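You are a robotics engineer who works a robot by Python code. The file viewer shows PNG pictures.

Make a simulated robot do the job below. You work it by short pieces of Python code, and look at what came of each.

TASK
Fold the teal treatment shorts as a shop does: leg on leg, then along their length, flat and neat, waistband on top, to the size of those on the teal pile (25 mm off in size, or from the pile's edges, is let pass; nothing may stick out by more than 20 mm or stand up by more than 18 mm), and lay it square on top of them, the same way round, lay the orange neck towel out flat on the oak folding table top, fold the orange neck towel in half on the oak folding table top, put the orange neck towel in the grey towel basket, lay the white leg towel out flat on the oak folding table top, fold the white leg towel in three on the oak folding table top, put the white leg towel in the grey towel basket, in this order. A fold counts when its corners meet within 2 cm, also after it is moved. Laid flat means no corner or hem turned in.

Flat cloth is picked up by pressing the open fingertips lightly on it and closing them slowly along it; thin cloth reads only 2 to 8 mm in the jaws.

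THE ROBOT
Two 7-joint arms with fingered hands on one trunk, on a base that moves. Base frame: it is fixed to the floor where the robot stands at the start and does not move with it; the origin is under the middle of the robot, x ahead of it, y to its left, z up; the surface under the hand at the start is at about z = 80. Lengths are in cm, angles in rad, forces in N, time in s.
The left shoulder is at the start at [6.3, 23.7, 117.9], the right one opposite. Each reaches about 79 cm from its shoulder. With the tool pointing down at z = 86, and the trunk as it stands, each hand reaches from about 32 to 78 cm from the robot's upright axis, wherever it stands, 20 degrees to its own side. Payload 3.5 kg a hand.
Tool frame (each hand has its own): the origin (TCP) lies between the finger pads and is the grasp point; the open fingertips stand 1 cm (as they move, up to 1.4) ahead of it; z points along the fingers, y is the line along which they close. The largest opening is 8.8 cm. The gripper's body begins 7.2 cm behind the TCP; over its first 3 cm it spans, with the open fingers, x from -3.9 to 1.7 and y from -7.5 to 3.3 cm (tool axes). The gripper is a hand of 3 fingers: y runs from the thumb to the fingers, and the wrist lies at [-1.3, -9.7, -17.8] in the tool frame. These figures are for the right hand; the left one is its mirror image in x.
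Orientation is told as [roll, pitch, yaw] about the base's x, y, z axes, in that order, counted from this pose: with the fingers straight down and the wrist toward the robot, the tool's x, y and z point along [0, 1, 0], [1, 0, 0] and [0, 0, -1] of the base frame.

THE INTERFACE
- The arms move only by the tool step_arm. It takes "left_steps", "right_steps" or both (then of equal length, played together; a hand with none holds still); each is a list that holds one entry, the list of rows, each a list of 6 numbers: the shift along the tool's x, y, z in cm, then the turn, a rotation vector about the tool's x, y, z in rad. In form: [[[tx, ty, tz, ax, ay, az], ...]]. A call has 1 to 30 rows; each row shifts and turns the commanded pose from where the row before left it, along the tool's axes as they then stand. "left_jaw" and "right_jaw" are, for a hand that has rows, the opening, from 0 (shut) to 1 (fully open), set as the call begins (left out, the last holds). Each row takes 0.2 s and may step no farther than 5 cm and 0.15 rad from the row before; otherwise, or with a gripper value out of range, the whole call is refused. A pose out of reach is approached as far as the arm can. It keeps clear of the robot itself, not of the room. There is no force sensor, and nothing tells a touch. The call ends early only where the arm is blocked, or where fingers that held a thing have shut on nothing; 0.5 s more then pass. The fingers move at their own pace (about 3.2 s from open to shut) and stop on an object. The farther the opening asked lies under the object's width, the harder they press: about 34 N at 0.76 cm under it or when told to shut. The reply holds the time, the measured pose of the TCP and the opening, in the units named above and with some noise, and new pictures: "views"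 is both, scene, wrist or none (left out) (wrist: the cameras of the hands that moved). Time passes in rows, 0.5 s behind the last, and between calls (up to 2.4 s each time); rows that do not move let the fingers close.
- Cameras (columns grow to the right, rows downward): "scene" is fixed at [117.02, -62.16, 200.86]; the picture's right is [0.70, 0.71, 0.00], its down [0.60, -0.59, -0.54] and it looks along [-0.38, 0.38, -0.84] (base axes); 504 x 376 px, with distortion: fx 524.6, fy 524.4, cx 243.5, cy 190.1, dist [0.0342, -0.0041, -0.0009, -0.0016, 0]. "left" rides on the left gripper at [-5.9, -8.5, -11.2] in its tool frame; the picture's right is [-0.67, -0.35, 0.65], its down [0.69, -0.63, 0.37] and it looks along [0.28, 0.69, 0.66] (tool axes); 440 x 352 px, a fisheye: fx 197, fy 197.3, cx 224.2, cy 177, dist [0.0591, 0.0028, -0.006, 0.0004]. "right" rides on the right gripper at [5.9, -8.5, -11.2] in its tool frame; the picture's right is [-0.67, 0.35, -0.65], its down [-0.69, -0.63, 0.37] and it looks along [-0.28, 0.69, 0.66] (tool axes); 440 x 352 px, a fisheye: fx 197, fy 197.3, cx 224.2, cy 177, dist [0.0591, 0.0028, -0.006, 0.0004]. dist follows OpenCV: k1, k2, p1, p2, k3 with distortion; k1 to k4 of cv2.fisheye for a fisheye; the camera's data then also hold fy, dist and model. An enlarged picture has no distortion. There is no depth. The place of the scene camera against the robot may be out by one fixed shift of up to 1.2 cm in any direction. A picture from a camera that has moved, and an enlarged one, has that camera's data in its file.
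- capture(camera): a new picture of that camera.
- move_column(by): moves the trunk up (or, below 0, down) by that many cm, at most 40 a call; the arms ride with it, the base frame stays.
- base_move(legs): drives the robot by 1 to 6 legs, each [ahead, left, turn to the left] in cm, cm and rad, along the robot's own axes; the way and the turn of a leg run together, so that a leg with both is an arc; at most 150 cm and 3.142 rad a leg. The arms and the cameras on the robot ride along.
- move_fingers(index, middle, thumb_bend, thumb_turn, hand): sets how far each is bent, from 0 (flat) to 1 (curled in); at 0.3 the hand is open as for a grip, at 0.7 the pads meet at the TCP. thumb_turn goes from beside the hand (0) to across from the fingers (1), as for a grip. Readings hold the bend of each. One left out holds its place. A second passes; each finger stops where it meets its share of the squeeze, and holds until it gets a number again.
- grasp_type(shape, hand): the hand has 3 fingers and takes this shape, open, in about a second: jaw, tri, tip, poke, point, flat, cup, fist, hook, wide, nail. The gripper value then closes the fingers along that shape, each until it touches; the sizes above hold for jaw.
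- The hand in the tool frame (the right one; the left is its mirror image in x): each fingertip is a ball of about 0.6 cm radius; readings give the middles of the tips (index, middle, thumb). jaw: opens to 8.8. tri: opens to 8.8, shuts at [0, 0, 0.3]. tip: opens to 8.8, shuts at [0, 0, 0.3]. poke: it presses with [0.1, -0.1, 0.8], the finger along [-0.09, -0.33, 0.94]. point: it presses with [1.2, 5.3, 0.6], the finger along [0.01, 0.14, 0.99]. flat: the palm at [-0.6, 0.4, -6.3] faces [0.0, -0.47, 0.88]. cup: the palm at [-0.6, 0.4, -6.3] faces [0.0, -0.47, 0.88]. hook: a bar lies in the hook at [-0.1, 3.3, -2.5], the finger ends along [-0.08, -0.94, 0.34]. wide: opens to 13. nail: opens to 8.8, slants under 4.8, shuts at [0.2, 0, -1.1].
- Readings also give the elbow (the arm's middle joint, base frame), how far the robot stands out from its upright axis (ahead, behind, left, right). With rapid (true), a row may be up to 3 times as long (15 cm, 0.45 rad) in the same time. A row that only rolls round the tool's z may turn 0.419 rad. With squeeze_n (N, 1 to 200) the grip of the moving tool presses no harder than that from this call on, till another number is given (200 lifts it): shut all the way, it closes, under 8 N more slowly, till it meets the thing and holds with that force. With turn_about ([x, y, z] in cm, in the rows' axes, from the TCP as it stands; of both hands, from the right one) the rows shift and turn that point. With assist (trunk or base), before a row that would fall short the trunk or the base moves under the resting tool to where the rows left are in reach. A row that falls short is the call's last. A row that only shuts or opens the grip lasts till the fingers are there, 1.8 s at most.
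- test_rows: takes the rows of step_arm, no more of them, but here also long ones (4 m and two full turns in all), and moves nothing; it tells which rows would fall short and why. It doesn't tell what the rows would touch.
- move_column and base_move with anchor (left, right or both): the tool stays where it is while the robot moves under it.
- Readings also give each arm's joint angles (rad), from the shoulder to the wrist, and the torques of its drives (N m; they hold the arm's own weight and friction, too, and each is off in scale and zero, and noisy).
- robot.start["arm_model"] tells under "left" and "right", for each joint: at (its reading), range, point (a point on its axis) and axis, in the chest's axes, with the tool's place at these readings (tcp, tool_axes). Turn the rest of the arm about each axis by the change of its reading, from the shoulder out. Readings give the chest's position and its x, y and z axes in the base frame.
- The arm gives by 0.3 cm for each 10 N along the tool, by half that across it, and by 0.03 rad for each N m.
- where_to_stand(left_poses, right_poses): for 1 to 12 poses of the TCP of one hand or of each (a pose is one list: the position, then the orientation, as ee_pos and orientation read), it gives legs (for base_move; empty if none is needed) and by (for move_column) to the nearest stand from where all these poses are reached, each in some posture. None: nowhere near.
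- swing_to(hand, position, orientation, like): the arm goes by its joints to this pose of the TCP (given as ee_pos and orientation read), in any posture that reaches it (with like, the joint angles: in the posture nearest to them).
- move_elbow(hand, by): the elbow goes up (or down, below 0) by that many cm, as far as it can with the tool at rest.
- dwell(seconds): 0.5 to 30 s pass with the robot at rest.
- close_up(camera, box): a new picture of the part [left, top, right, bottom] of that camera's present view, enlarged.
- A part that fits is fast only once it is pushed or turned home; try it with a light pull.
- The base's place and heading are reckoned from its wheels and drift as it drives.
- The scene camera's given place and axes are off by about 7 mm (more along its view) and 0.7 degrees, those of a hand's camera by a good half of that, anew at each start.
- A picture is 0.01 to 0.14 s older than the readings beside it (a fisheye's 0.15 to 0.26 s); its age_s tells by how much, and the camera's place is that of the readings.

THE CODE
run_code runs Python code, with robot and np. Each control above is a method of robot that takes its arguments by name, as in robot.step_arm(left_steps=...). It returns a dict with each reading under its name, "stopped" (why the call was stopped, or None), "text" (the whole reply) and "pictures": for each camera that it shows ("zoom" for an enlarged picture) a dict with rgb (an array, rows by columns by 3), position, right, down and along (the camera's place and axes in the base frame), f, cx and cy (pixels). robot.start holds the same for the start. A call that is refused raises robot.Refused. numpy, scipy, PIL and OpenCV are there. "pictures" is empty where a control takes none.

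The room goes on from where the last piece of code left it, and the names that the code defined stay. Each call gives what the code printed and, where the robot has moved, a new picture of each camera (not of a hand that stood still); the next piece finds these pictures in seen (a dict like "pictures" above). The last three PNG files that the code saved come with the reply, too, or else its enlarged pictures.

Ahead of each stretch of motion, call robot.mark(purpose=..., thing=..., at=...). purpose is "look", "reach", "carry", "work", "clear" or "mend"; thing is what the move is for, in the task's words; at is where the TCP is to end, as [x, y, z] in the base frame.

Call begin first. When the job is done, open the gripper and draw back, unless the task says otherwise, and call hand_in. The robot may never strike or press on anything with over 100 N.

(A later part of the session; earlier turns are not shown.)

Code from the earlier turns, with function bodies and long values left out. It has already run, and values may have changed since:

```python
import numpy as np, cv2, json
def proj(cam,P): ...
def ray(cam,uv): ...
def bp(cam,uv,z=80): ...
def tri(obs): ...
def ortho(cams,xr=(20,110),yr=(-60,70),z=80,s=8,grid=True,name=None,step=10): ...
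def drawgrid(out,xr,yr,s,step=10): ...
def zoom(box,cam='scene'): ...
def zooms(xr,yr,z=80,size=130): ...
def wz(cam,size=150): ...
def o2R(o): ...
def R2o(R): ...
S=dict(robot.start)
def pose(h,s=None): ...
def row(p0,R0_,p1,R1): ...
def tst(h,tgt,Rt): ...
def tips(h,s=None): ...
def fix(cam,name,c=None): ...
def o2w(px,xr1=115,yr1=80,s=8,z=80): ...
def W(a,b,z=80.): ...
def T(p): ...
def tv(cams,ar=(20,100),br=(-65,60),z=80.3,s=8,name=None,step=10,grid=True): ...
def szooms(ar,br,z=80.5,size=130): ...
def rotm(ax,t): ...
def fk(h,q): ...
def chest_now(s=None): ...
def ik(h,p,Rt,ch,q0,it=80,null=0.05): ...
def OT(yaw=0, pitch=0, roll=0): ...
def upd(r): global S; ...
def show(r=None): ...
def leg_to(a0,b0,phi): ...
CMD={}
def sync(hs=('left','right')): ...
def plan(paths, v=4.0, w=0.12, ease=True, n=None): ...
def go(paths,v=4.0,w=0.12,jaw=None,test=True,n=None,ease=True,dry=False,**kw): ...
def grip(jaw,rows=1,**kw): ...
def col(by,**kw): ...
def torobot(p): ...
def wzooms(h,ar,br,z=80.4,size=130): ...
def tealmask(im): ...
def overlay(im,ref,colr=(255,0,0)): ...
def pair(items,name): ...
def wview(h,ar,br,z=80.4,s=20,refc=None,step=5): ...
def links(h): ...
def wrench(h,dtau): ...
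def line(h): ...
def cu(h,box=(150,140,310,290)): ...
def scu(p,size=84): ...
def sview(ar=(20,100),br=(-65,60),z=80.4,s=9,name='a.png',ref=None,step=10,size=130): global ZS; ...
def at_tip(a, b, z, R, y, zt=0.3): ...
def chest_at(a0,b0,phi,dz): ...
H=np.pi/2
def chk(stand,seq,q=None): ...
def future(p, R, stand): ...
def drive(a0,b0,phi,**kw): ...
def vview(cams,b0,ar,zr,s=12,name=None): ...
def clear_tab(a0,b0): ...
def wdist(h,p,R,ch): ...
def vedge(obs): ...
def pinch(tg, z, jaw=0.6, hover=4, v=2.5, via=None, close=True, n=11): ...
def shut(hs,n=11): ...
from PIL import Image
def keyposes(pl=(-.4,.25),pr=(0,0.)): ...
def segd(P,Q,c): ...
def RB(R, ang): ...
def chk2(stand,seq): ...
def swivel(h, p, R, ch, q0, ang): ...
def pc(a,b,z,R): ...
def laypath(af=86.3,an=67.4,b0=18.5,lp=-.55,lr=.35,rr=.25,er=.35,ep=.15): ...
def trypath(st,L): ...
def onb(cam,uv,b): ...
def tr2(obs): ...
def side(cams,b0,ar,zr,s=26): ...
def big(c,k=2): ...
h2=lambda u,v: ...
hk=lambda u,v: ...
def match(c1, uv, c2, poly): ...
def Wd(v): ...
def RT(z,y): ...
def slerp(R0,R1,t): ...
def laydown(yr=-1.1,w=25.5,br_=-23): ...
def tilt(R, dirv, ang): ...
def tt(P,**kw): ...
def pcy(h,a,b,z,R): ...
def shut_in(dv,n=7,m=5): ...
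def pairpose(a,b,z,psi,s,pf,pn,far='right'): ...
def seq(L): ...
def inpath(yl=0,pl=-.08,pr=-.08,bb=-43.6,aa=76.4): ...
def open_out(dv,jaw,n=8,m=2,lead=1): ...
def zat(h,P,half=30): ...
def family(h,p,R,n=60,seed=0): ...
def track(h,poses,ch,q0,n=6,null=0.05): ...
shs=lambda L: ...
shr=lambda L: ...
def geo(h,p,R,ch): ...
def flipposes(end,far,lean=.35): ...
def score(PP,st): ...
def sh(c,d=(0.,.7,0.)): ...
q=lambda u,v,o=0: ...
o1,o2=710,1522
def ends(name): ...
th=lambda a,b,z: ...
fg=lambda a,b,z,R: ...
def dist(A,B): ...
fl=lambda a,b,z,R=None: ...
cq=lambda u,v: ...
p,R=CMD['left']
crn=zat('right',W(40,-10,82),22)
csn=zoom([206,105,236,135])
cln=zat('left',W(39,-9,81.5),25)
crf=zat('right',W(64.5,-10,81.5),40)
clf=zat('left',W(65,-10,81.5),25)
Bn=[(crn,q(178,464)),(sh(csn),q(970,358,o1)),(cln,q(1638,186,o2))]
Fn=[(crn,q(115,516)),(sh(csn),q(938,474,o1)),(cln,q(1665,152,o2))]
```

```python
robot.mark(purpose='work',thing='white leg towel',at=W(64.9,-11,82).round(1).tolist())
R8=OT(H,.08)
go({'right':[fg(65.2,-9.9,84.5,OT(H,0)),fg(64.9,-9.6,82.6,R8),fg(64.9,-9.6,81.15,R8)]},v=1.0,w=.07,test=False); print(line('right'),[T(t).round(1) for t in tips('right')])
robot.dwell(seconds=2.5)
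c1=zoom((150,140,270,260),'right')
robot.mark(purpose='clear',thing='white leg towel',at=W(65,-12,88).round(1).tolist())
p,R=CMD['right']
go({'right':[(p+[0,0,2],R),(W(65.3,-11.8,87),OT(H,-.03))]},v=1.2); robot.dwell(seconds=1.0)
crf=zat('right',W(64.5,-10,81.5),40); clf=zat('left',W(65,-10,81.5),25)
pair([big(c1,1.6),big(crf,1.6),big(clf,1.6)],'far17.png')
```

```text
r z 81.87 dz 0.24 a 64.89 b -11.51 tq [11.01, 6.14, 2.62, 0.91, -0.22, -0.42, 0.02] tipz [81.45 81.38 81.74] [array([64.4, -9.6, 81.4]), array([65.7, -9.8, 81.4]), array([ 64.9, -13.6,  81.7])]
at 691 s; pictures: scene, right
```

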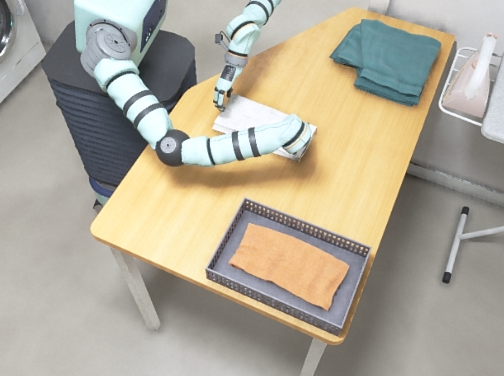

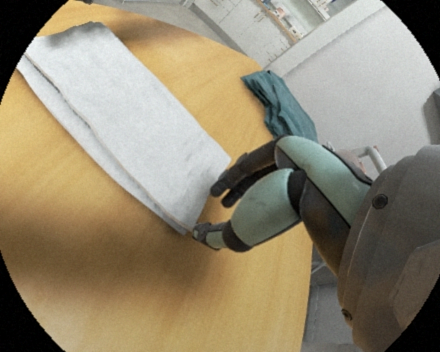

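View /workdir/runs/start0/far17.png

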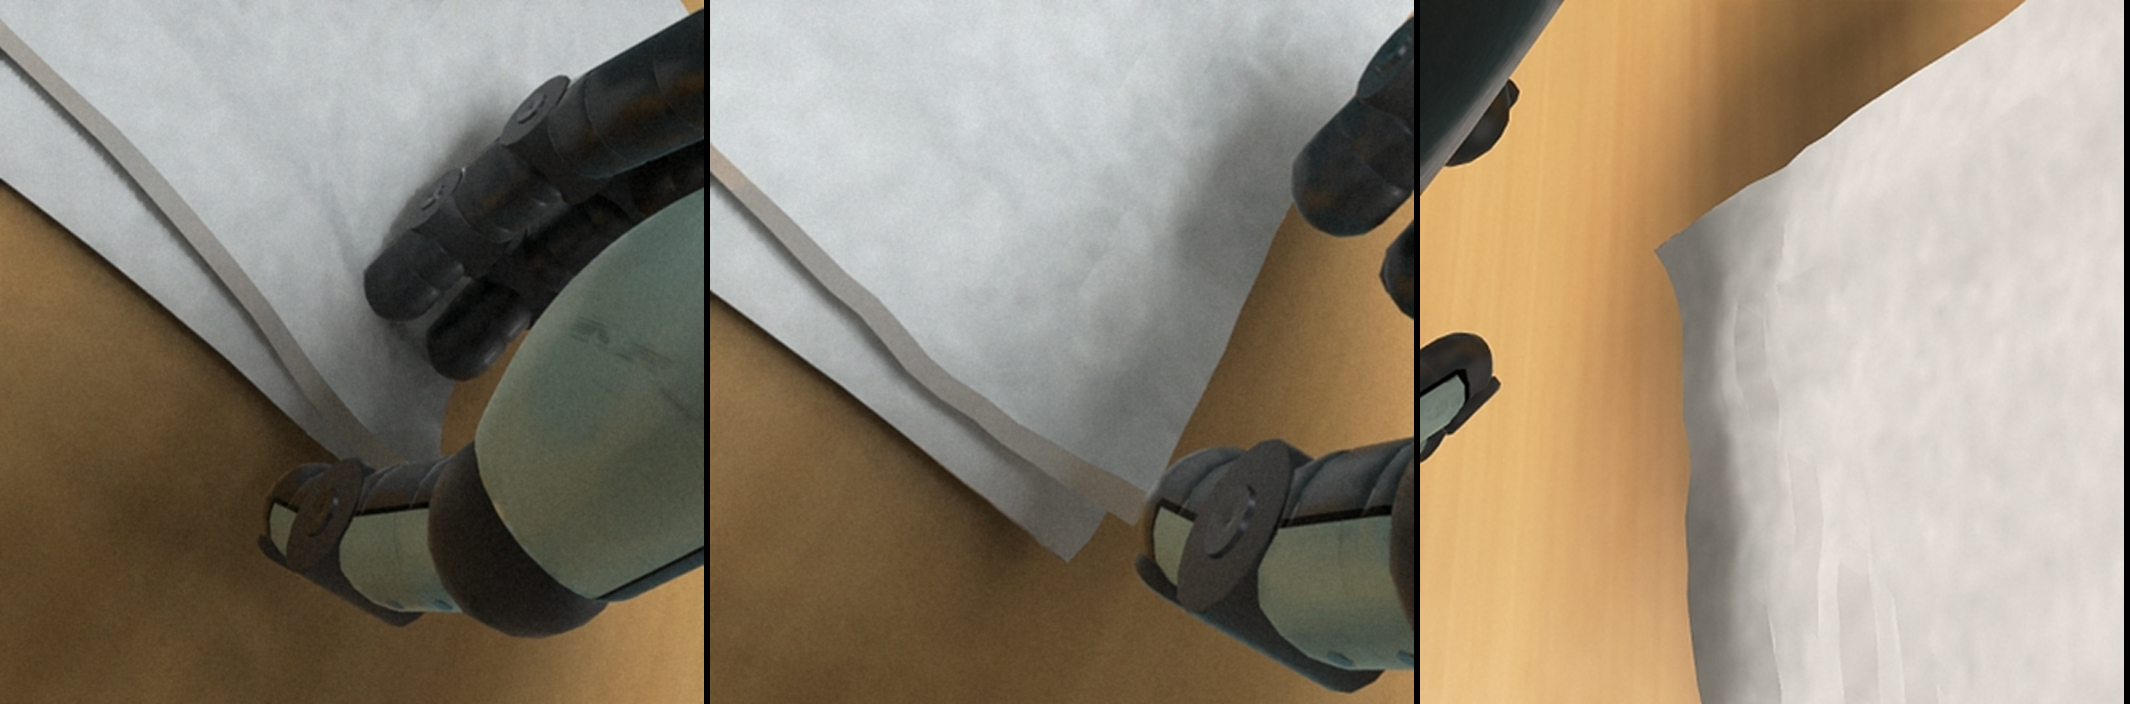

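```python
stand=(0,-19,11.5)
tgt={'right':(W(63.0,-5.0,88.5),OT(0,0)),'left':(W(42.1,-5.0,88.5),OT(0,0))}
P={h:[future(*tgt[h],stand)] for h in tgt}
for h in P: print(h,T(P[h][0][0]).round(1),np.round(geo(h,*P[h][0],chest_now()),1))
P['right']=[(W(65,-2,89.5),OT(.9,-.05))]+P['right']; P['left']=[(W(41.5,3,89),OT(-.8,0))]+P['left']
for h in P: track(h,[CMD[h]]+P[h],chest_now(),S[h+'_joint angles'])
print(tt(P,v=3,w=.13))
```

```text
right [64.1 11.7 88.5] [51.5 29.8]
left [43.2 12.5 88.5] [29.1 31.9]
   r [65. -2. 90.] err 0.0 0.00 q [ 1.27  0.84 -0.67  1.55  1.61 -1.42  0.48] m 0.96 elb [ 42. -32.  99.]
   r [64. 12. 88.] err 0.0 0.00 q [ 1.62  0.39 -1.02  1.27  1.31 -1.91  1.91] m 0.79 elb [ 44. -16. 102.]
   l [42.  3. 89.] err 0.0 0.00 q [ 1.68  0.78 -1.25  2.2   1.44 -1.34  1.31] m 0.31 elb [ 34.  40. 107.]
   l [43. 13. 88.] err 0.0 0.00 q [ 1.76  0.93 -1.38  2.34  1.48 -1.76  2.21] m 0.18 elb [ 32.  43. 110.]
[]
at 691 s; pictures: scene
```

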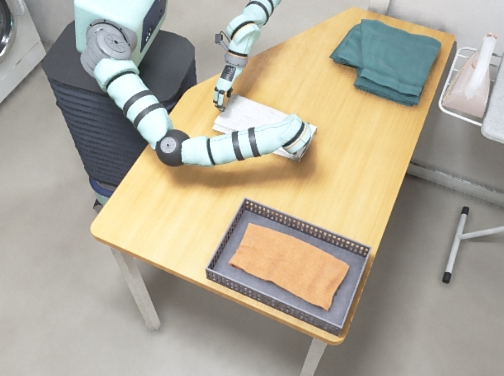

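```python
crf17=crf
robot.mark(purpose='reach',thing='white leg towel',at=W(63,-5,81.7).round(1).tolist())
go(P,v=3,w=.13,jaw={'right':.55,'left':.55}); show(); robot.dwell(seconds=.5)
csf=zoom([290,135,320,165]); csg=zoom([296,116,326,146]); csn=zoom([206,105,236,135])
pair([big(csf,1.6),big(csg,1.6),big(csn,1.6)],'sc18.png')
Image.fromarray(sview((35,70),(-17,7),z=81.2,s=26,step=5,size=80,name=None)).save('top18.png')
```

```text
left T [43.11 12.44 88.44] rpy [-0.003  0.    -0.042] w 4.64 q [1.78, 0.94, -1.39, 2.35, 1.49, -1.76, 2.22] elb [ 32.  42. 111.]
right T [64.07 11.61 88.52] rpy [ 0.003  0.    -0.039] w 4.79 q [1.6, 0.4, -0.99, 1.3, 1.31, -1.94, 1.92] elb [ 44. -16. 102.]
t 695.2 base [0.6 0.2] 9.2 chest [4.51, 2.88, 106.26] pitch 0.255 travel [-14.6, 30.8] stopped None
at 696 s; pictures: scene, right, left, top18.png
```

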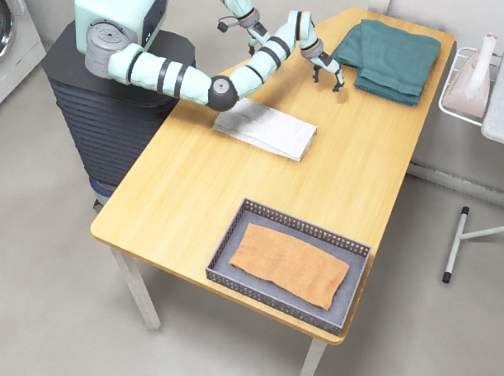

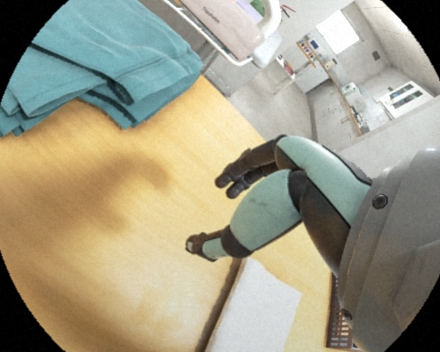

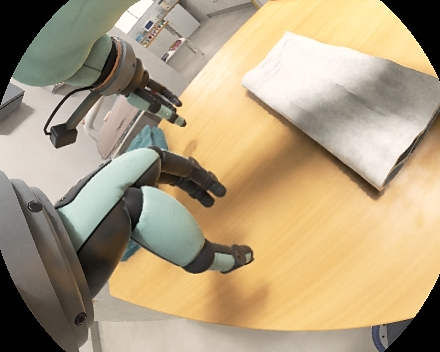

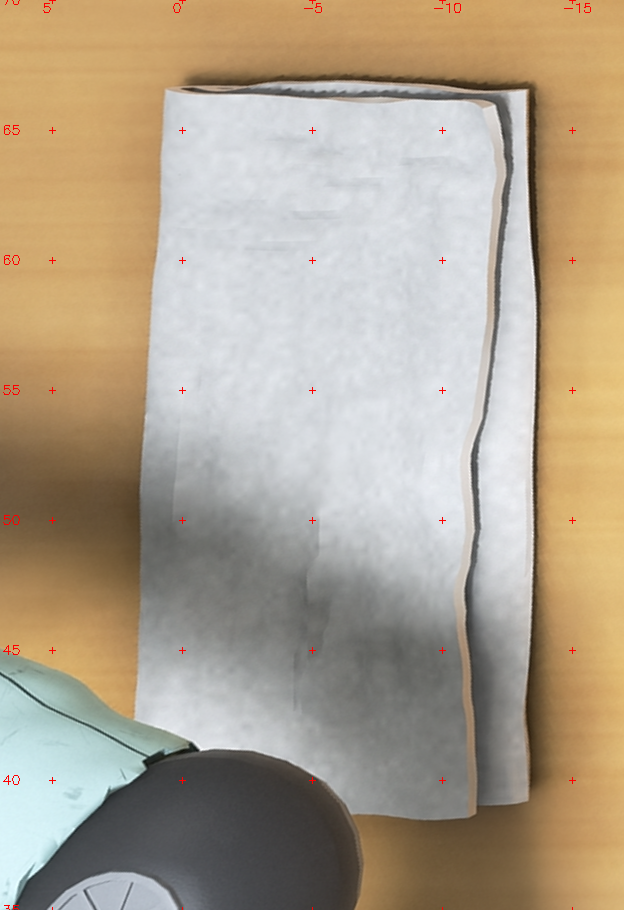

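View /workdir/runs/start0/sc18.png

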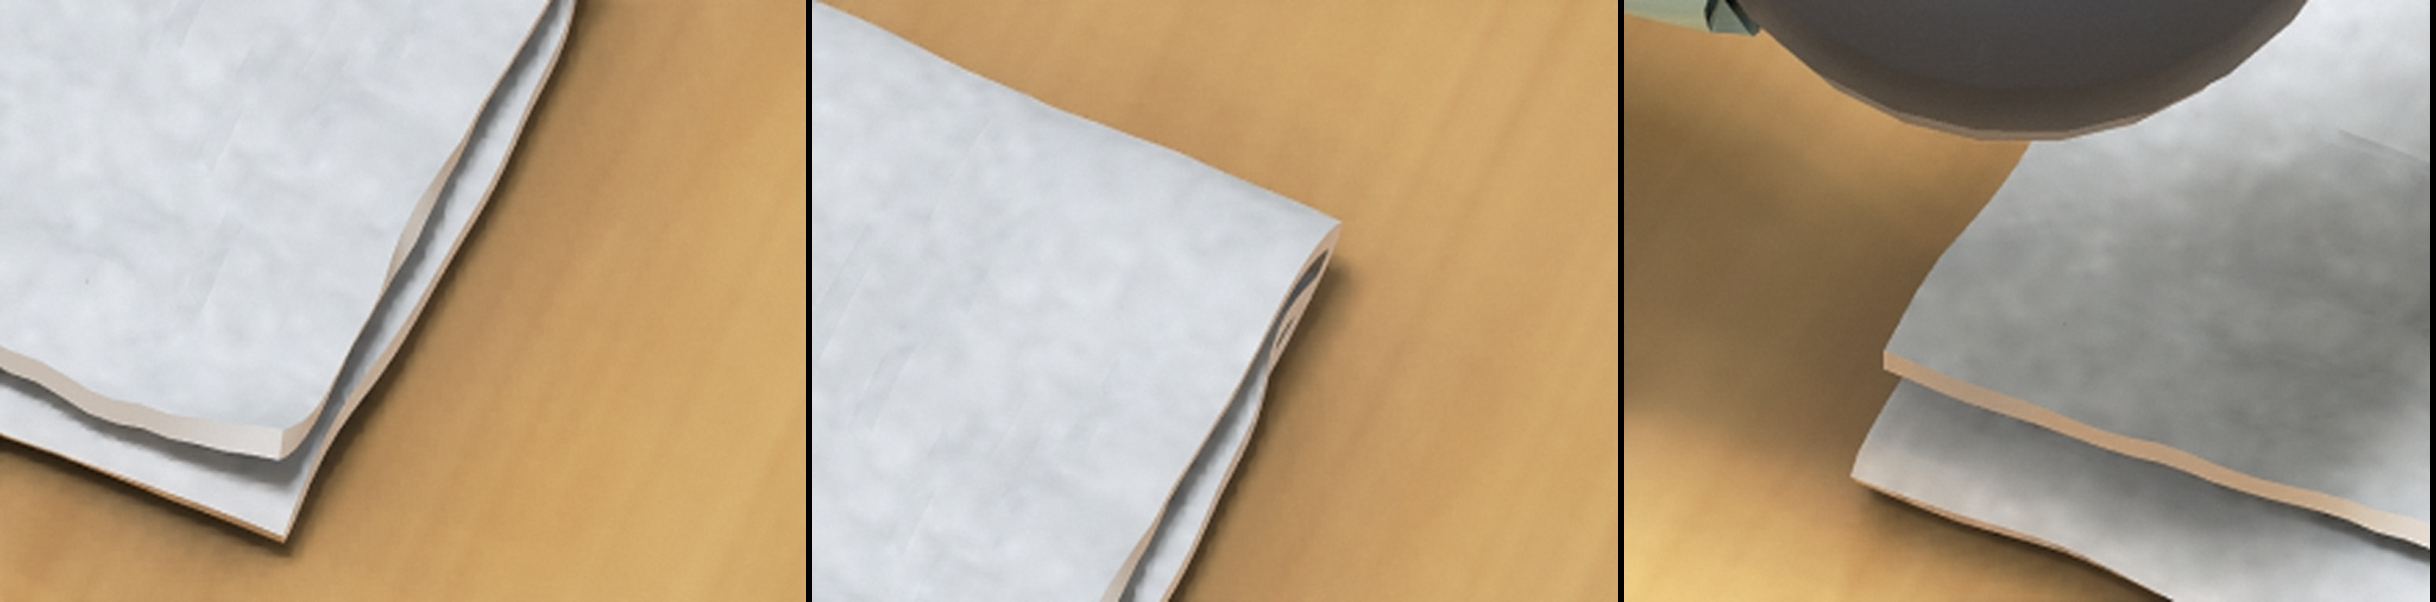

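```python
print('far',dist([(crf17,q(433,508)),(sh(csf),q(281,444))],[(crf17,q(358,561)),(sh(csf),q(286,539))]))
print(tr2([(crf17,q(433,508)),(sh(csf),q(281,444))]),tr2([(crf17,q(358,561)),(sh(csf),q(286,539))]))
cln=zat('left',W(38.5,-2,81.3),36); clf=zat('left',W(66,-6,81.5),30); crf=zat('right',W(66,-6,81.5),36)
pair([big(cln,1.6),big(clf,1.6),big(crf,1.6)],'v18.png')
```

```text
far (array([ 65.7, -12.1,  82.9]), array([ 66. , -12.2,  81. ]), array([-0.3 ,  0.08,  1.93]), np.float64(1.95))
(array([ 65.7, -12.1,  82.9]), (array([0.11, 0.11]),)) (array([ 66. , -12.2,  81. ]), (array([0.09, 0.09]),))
at 696 s; pictures: none, as the robot has not moved
```

View /workdir/runs/start0/v18.png

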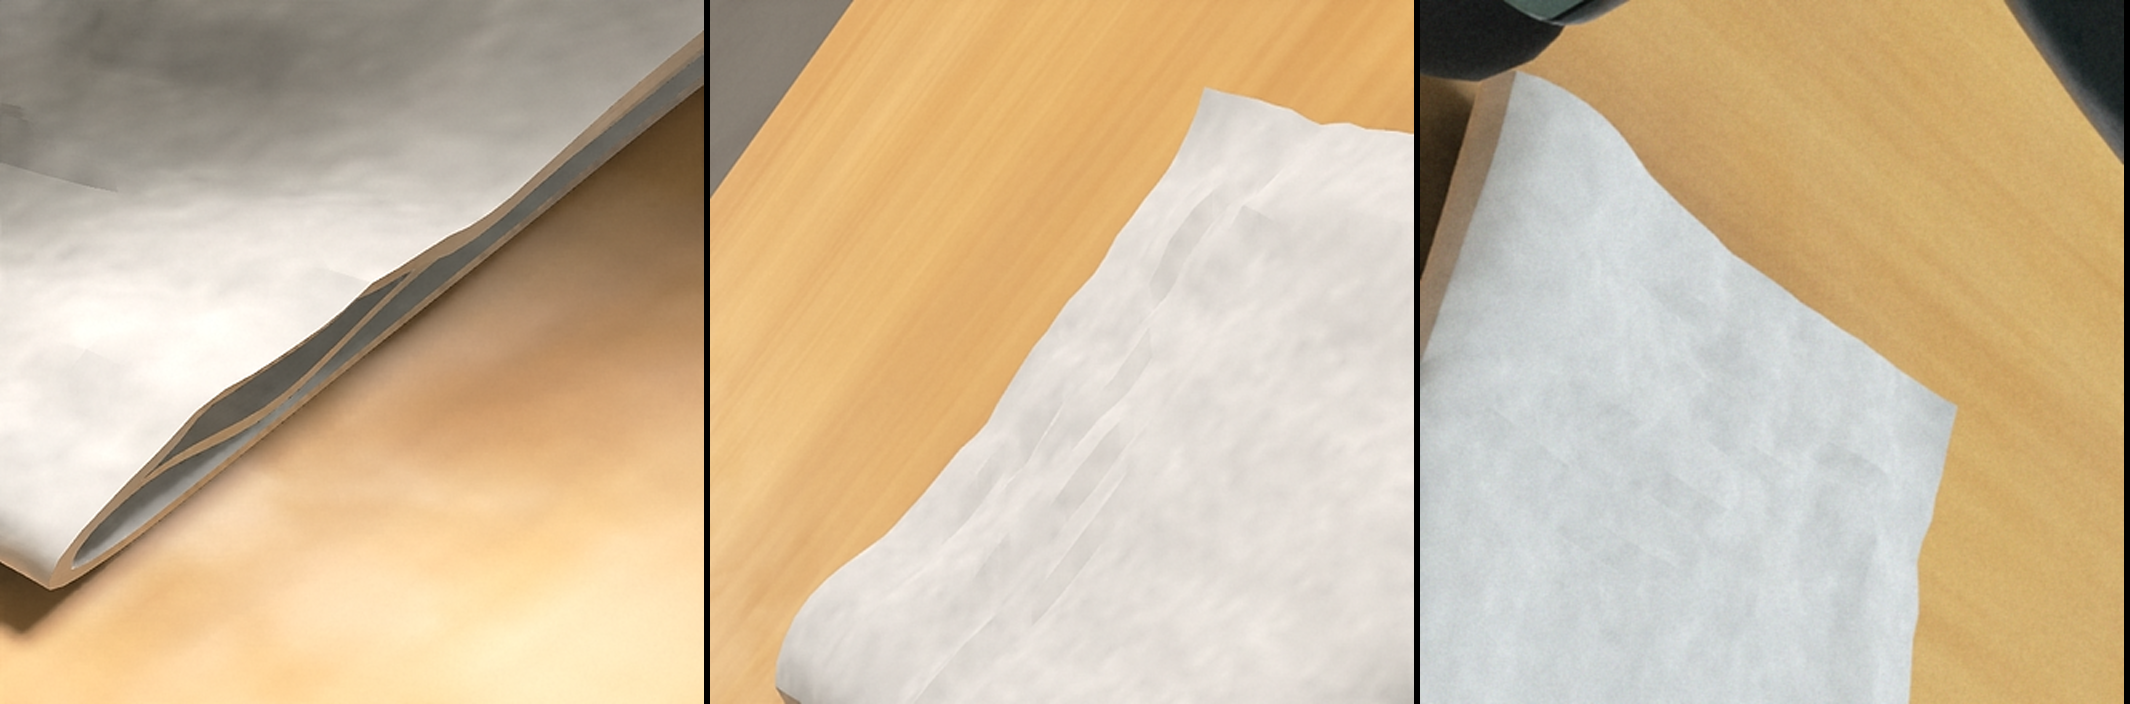

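```python
drive(0.2,-18.5,11); show(); robot.dwell(seconds=.5)
pair([wview('right',(54,70),(-16,6),z=81.6,s=30),wview('left',(34,52),(-16,6),z=81.4,s=30)],'w19.png')
Rd=OT(-.65,0)
print(np.round(geo('right',W(64,-10.3,82),Rd,chest_now()),1)); track('right',[CMD['right'],(W(64,-10.3,85),Rd),(W(64,-10.3,81.6),Rd)],chest_now(),S['right_joint angles'])
print(tt({'right':[(W(64,-10.3,85),Rd),(W(64,-10.3,81.6),Rd)]},v=2))
crf=zat('right',W(65,-9,81.5),36); clf=zat('left',W(66,-9,81.5),26); csf=zoom([290,135,320,165])
pair([big(crf,1.6),big(csf,1.6),big(clf,1.6)],'v19.png')
```

```text
left T [42.4  -4.96 88.52] rpy [ 0.003 -0.002 -0.007] w 4.64 q [1.78, 0.93, -1.39, 2.35, 1.49, -1.76, 2.22] elb [ 30.  25. 111.]
right T [63.31 -5.11 88.57] rpy [ 0.003 -0.002 -0.004] w 4.79 q [1.6, 0.4, -0.99, 1.3, 1.31, -1.95, 1.92] elb [ 44. -33. 102.]
t 697.7 base [ -0.1 -18.2] 11.3 chest [10.43, -14.92, 106.27] pitch 0.255 travel [-14.6, 30.8] stopped None
[53.6 29. ]
   r [ 64. -10.  85.] err 0.0 0.00 q [ 1.66  0.38 -1.19  1.13  1.59 -2.24  2.65] m 0.35 elb [ 44. -32. 103.]
   r [ 64. -10.  82.] err 0.0 0.00 q [ 1.7   0.37 -1.37  1.1   1.6  -2.05  2.62] m 0.38 elb [ 44. -32. 103.]
[]
at 698 s; pictures: scene, right, left, w19.png
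```

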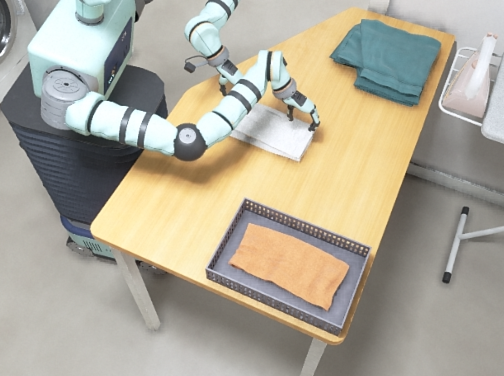

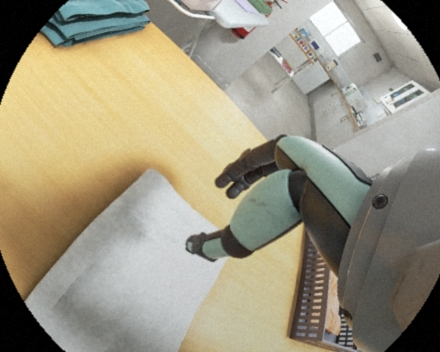

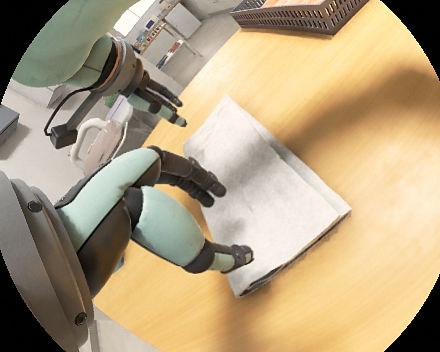

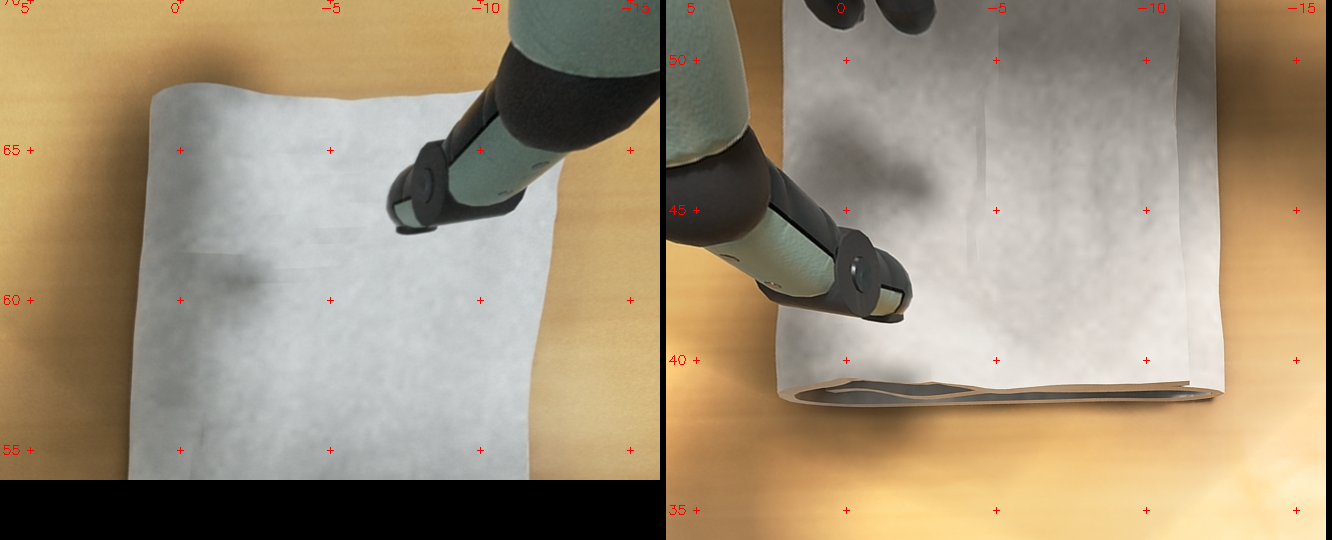

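View /workdir/runs/start0/v19.png

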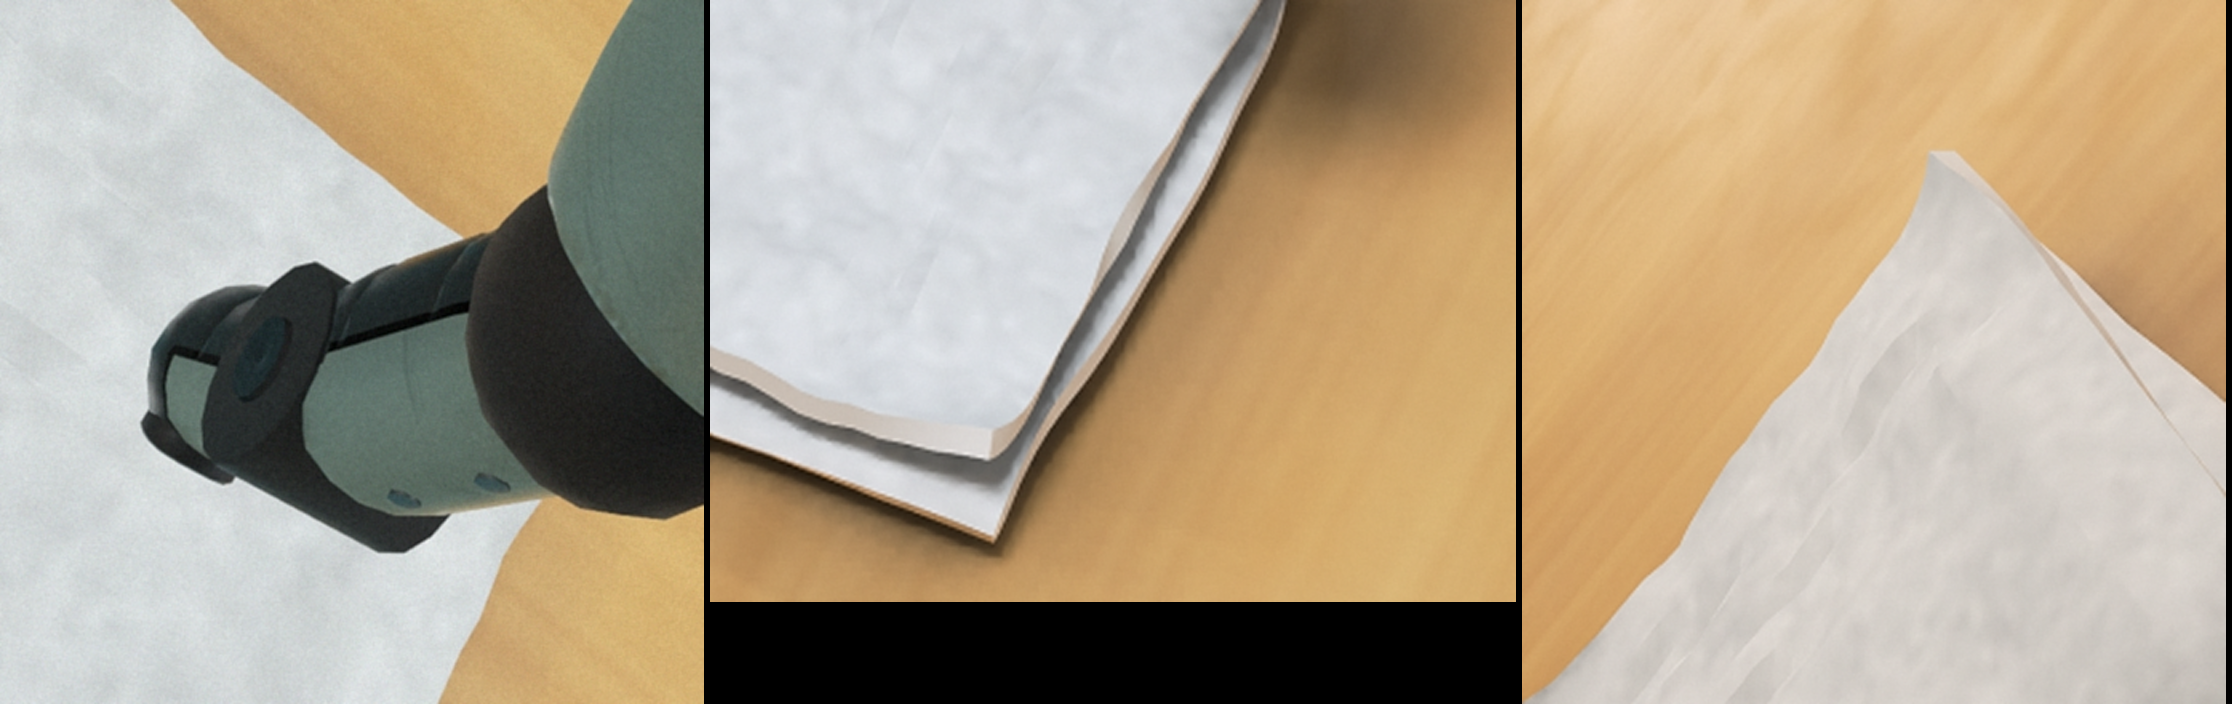

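```python
robot.mark(purpose='mend',thing='white leg towel',at=W(63.7,-10.3,81.7).round(1).tolist())
Rd=OT(-.65,0)
fo=lambda a,b,z: at_tip(a,b,z,Rd,2.2,.3)   # midway between the two fingertips
go({'right':[fo(65.3,-11.0,86.0),fo(65.6,-11.6,84.2)]},n=9,jaw={'right':.38}); print(line('right'),[T(t).round(1) for t in tips('right')]); robot.dwell(seconds=.5)
crf=zoom((150,140,270,260),'right'); clf=zat('left',W(65,-11,82.5),26); csf=zoom([288,125,323,165])
pair([big(crf,1.6),big(csf,1.6),big(clf,1.6)],'v20.png')
for c_,o in ((crf,0),(csf,710),(clf,710+6+int(csf['rgb'].shape[1]*1.6))): print(o,[(np.array(proj(c_,t[None]))*1.6+[o,0]).round() for t in tips('right')])
```

```text
r z 84.47 dz -0.03 a 63.86 b -10.19 tq [16.42, 4.25, 5.05, 1.46, -0.27, -0.17, -0.01] tipz [84.2  84.13 84.3 ] [array([ 66. , -11.1,  84.2]), array([ 65.1, -12.2,  84.1]), array([62. , -8.8, 84.3])]
0 [array([[432., 276.]]), array([[490., 340.]]), array([[340., 546.]])]
710 [array([[1063.,  387.]]), array([[994., 417.]]), array([[912., 221.]])]
1522 [array([[1802.,  267.]]), array([[1882.,  223.]]), array([[1784.,  499.]])]
at 701 s; pictures: scene, right
```

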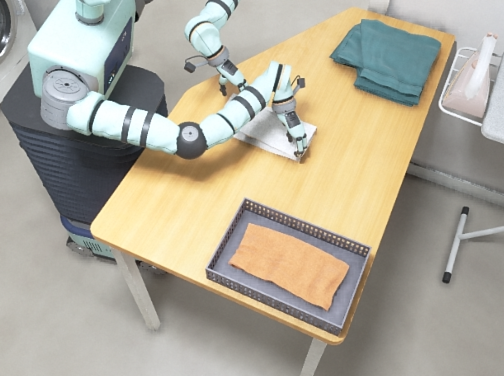

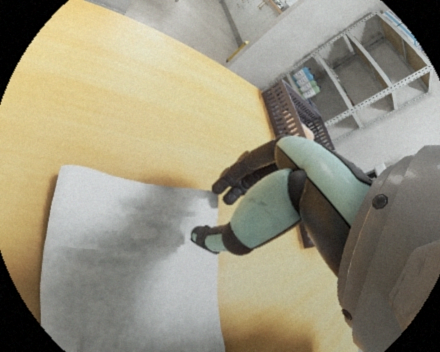

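View /workdir/runs/start0/v20.png

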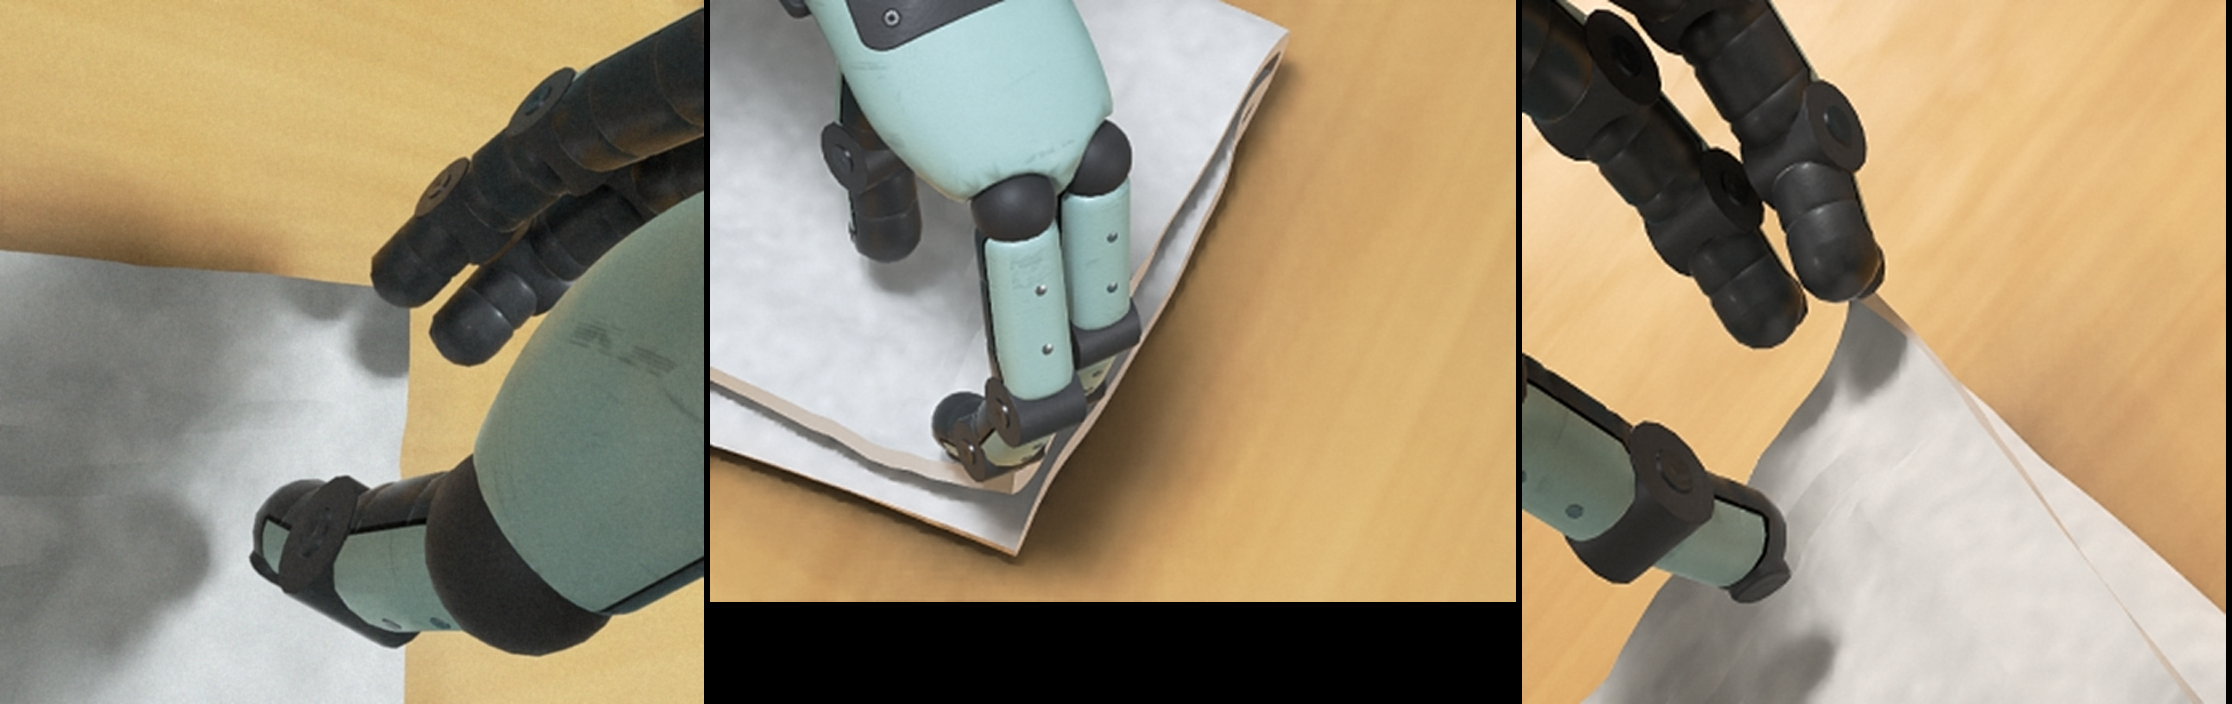

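```python
O=[(crf,q(410+22,291+5)),(csf,q(1013+27,480+2,o1)),(clf,q(1862+47,296-32,o2))]
print(tr2(O),tr2(O[:2]),tr2(O[1:]),tr2(O[::2]))
for z in (80.7,81.0): print(T(bp(csf,q(1018+27,553+2,o1),z)).round(2))
```

```text
(array([ 66.2, -12.3,  82.9]), (array([0.06, 0.08, 0.08]),)) (array([ 66.2, -12.3,  82.9]), (array([0.05, 0.05]),)) (array([ 66.2, -12.2,  82.8]), (array([0.07, 0.07]),)) (array([ 66.2, -12.2,  82.9]), (array([0.05, 0.05]),))
[ 66.46 -12.32  80.7 ]
[ 66.52 -12.53  81.  ]
at 701 s; pictures: none, as the robot has not moved
```

```python
go({'right':[fo(65.75,-11.8,83.0),fo(65.8,-11.85,81.2)]},v=.6,test=False); print(line('right'),[T(t).round(1) for t in tips('right')])
c0=zoom((150,140,270,260),'right'); s0=zoom([288,125,323,165])
shut_in({'right':(-1.1,.85,.1)},n=6,m=5)
c1=zoom((150,140,270,260),'right'); s1=zoom([288,125,323,165]); l1=zat('left',W(65,-11,82.5),26)
pair([big(c0,1.2),big(s0,1.2),big(c1,1.2),big(s1,1.2),big(l1,1.2)],'v21.png')
```

```text
r z 81.74 dz 0.24 a 64.02 b -10.34 tq [13.36, 2.72, 3.89, 0.69, 0.13, 0.09, -0.08] tipz [81.47 81.4  81.57] [array([ 66.1, -11.3,  81.5]), array([ 65.2, -12.4,  81.4]), array([62.1, -9. , 81.6])]
r z 81.74 dz 0.14 a 63.00 b -9.59 tq [14.41, 2.58, 4.58, 1.6, 0.06, 0.04, -0.01] tipz [81.66 81.55 81.74] 0.0 [[0.4, -0.53, 0.08], [-0.88, -0.25, 0.19], [-0.22, -0.07, 0.0]]
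at 705 s; pictures: scene, right
```

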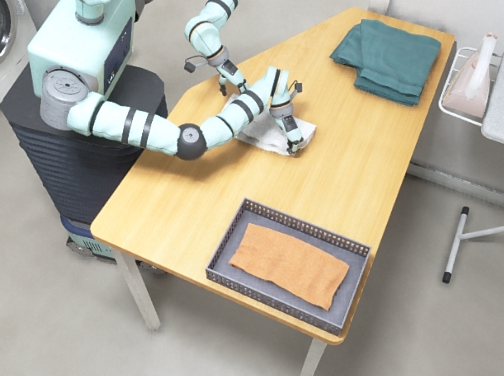

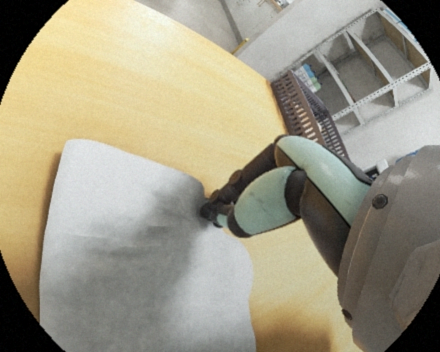

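View /workdir/runs/start0/v21.png

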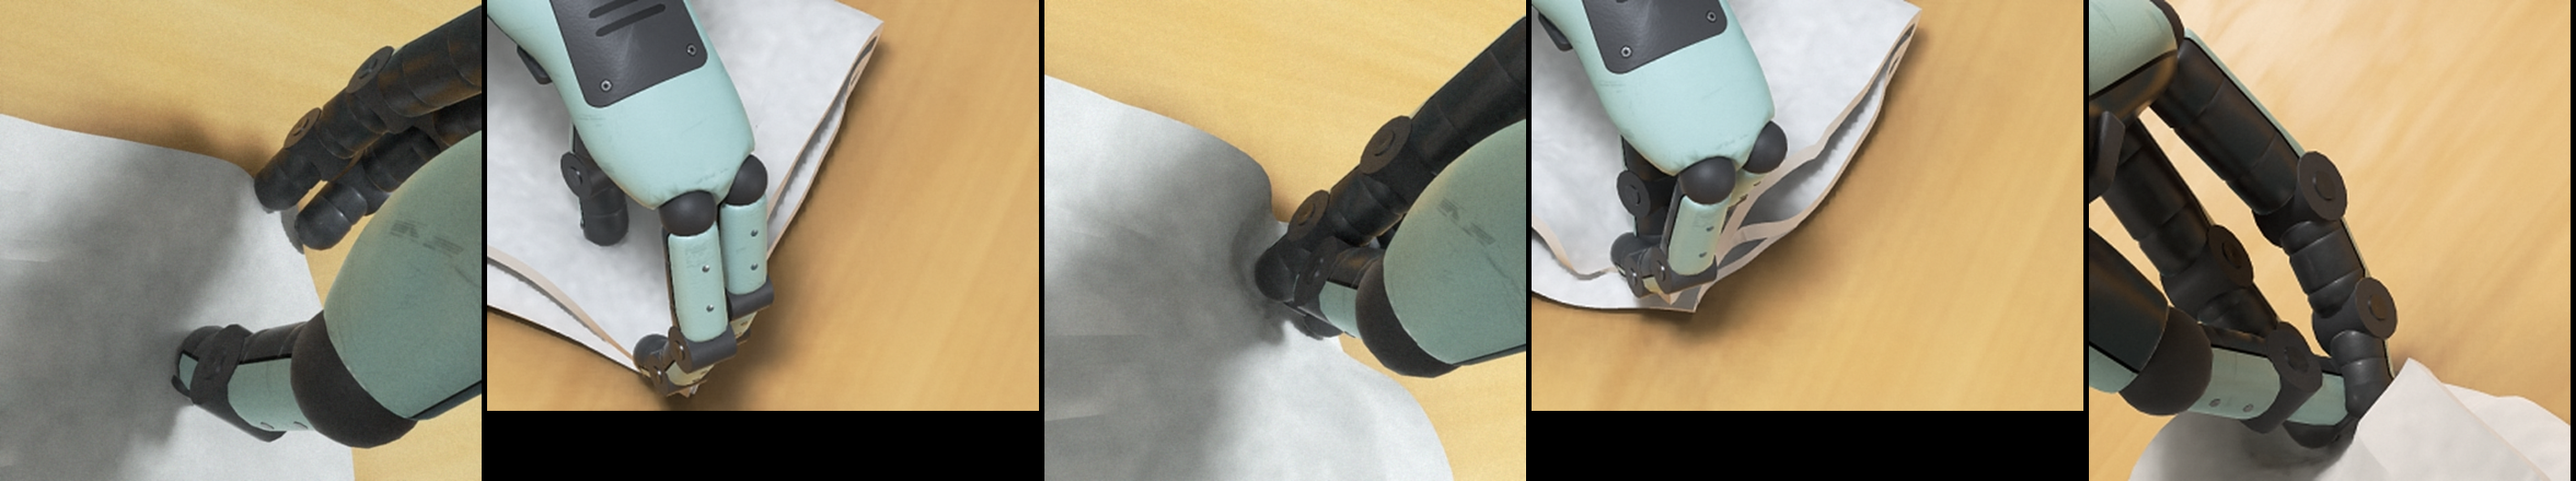

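```python
s1=zoom([286,133,318,163]); l1=zat('left',W(63.5,-10,82),22); c1=zoom((170,170,260,260),'right')
pair([big(s1,1.8),big(l1,1.6),big(c1,1.6)],'v22.png')
```

```text
at 705 s; pictures: none, as the robot has not moved
```

View /workdir/runs/start0/v22.png

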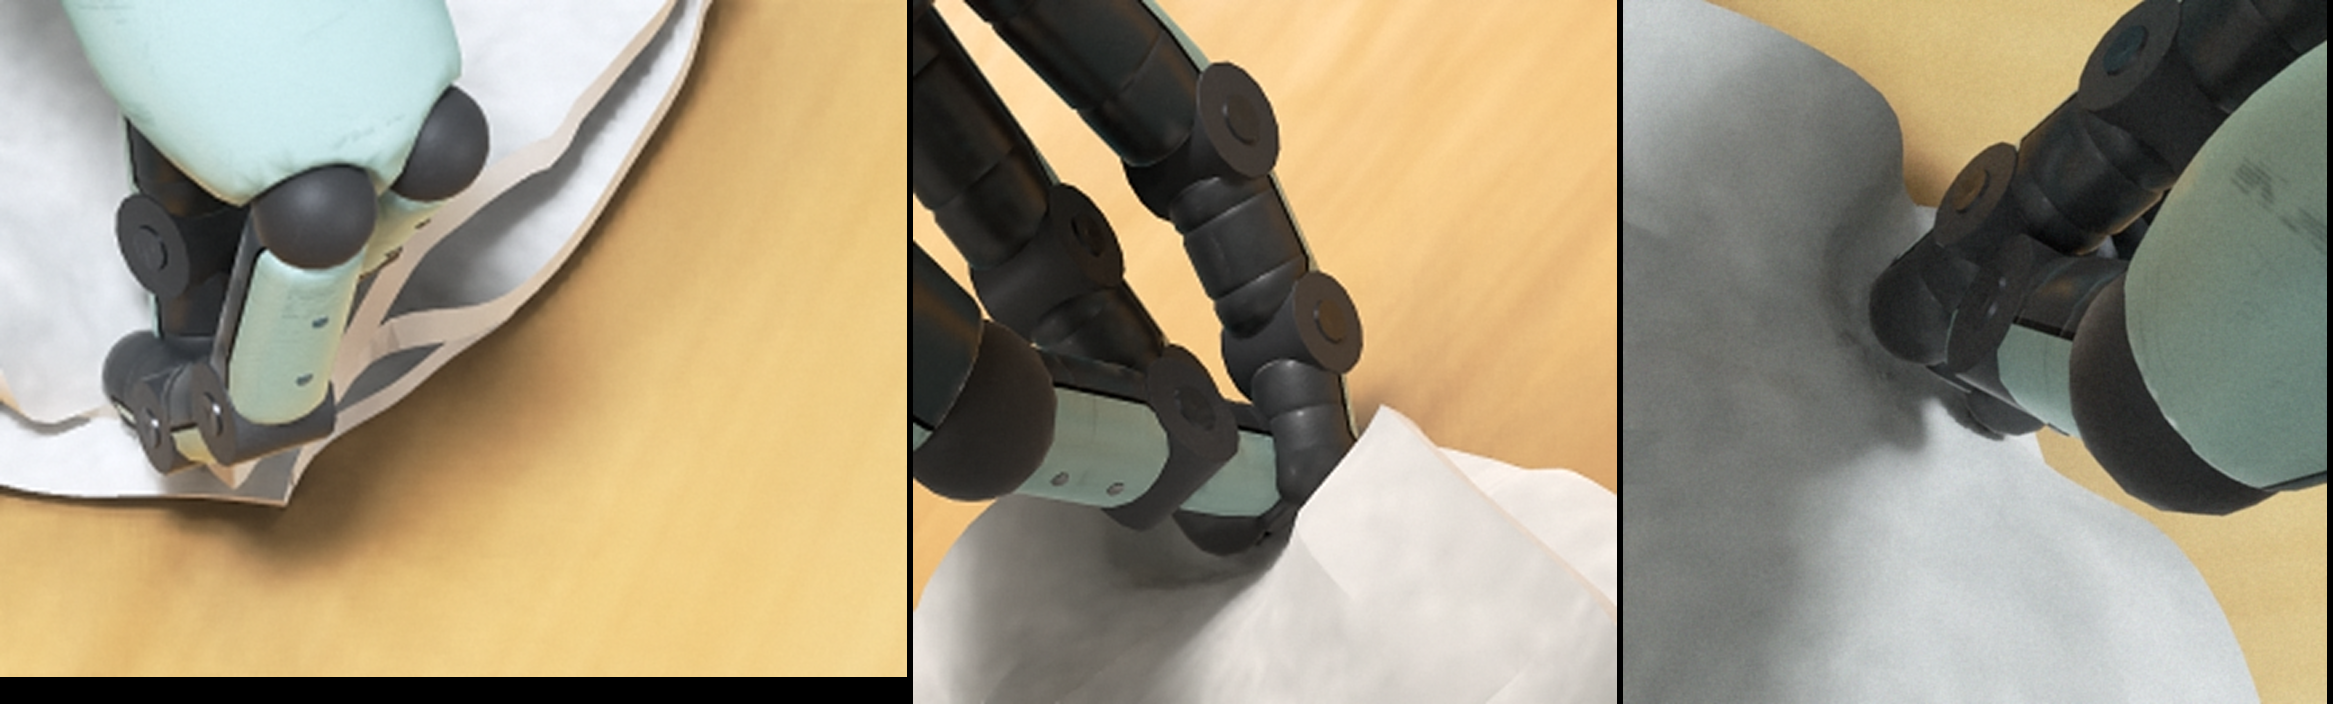

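```python
open_out({'right':(1.3,-1.0,0)},.42,n=7,m=2,lead=1)
s0=zoom([286,133,322,165])
p,R=CMD['right']; robot.mark(purpose='clear',thing='white leg towel',at=W(63.5,-6,87.5).round(1).tolist())
go({'right':[(p+[0,0,2.5],R),(W(63.3,-6.5,87.5),OT(-.2,0))]},v=1.3,w=.1); robot.dwell(seconds=1.0)
csf=zoom([288,133,320,165]); clf=zat('left',W(66,-10,81.5),26); crf=zat('right',W(65,-9,81.5),36)
pair([big(s0,1.4),big(csf,1.6),big(clf,1.4)],'v23.png')
Image.fromarray(sview((35,70),(-17,7),z=81.2,s=26,step=5,size=80,name=None)).save('top23.png')
```

```text
r z 81.75 dz 0.15 a 64.21 b -10.45 tq [14.19, 4.17, 4.11, 0.43, -0.2, -0.16, -0.01] tipz [81.45 81.47 81.56] 2.13 [array([ 65.6, -11. ,  81.4]), array([ 65.2, -12.3,  81.5]), array([63. , -9.5, 81.6])]
at 712 s; pictures: scene, right, top23.png
```

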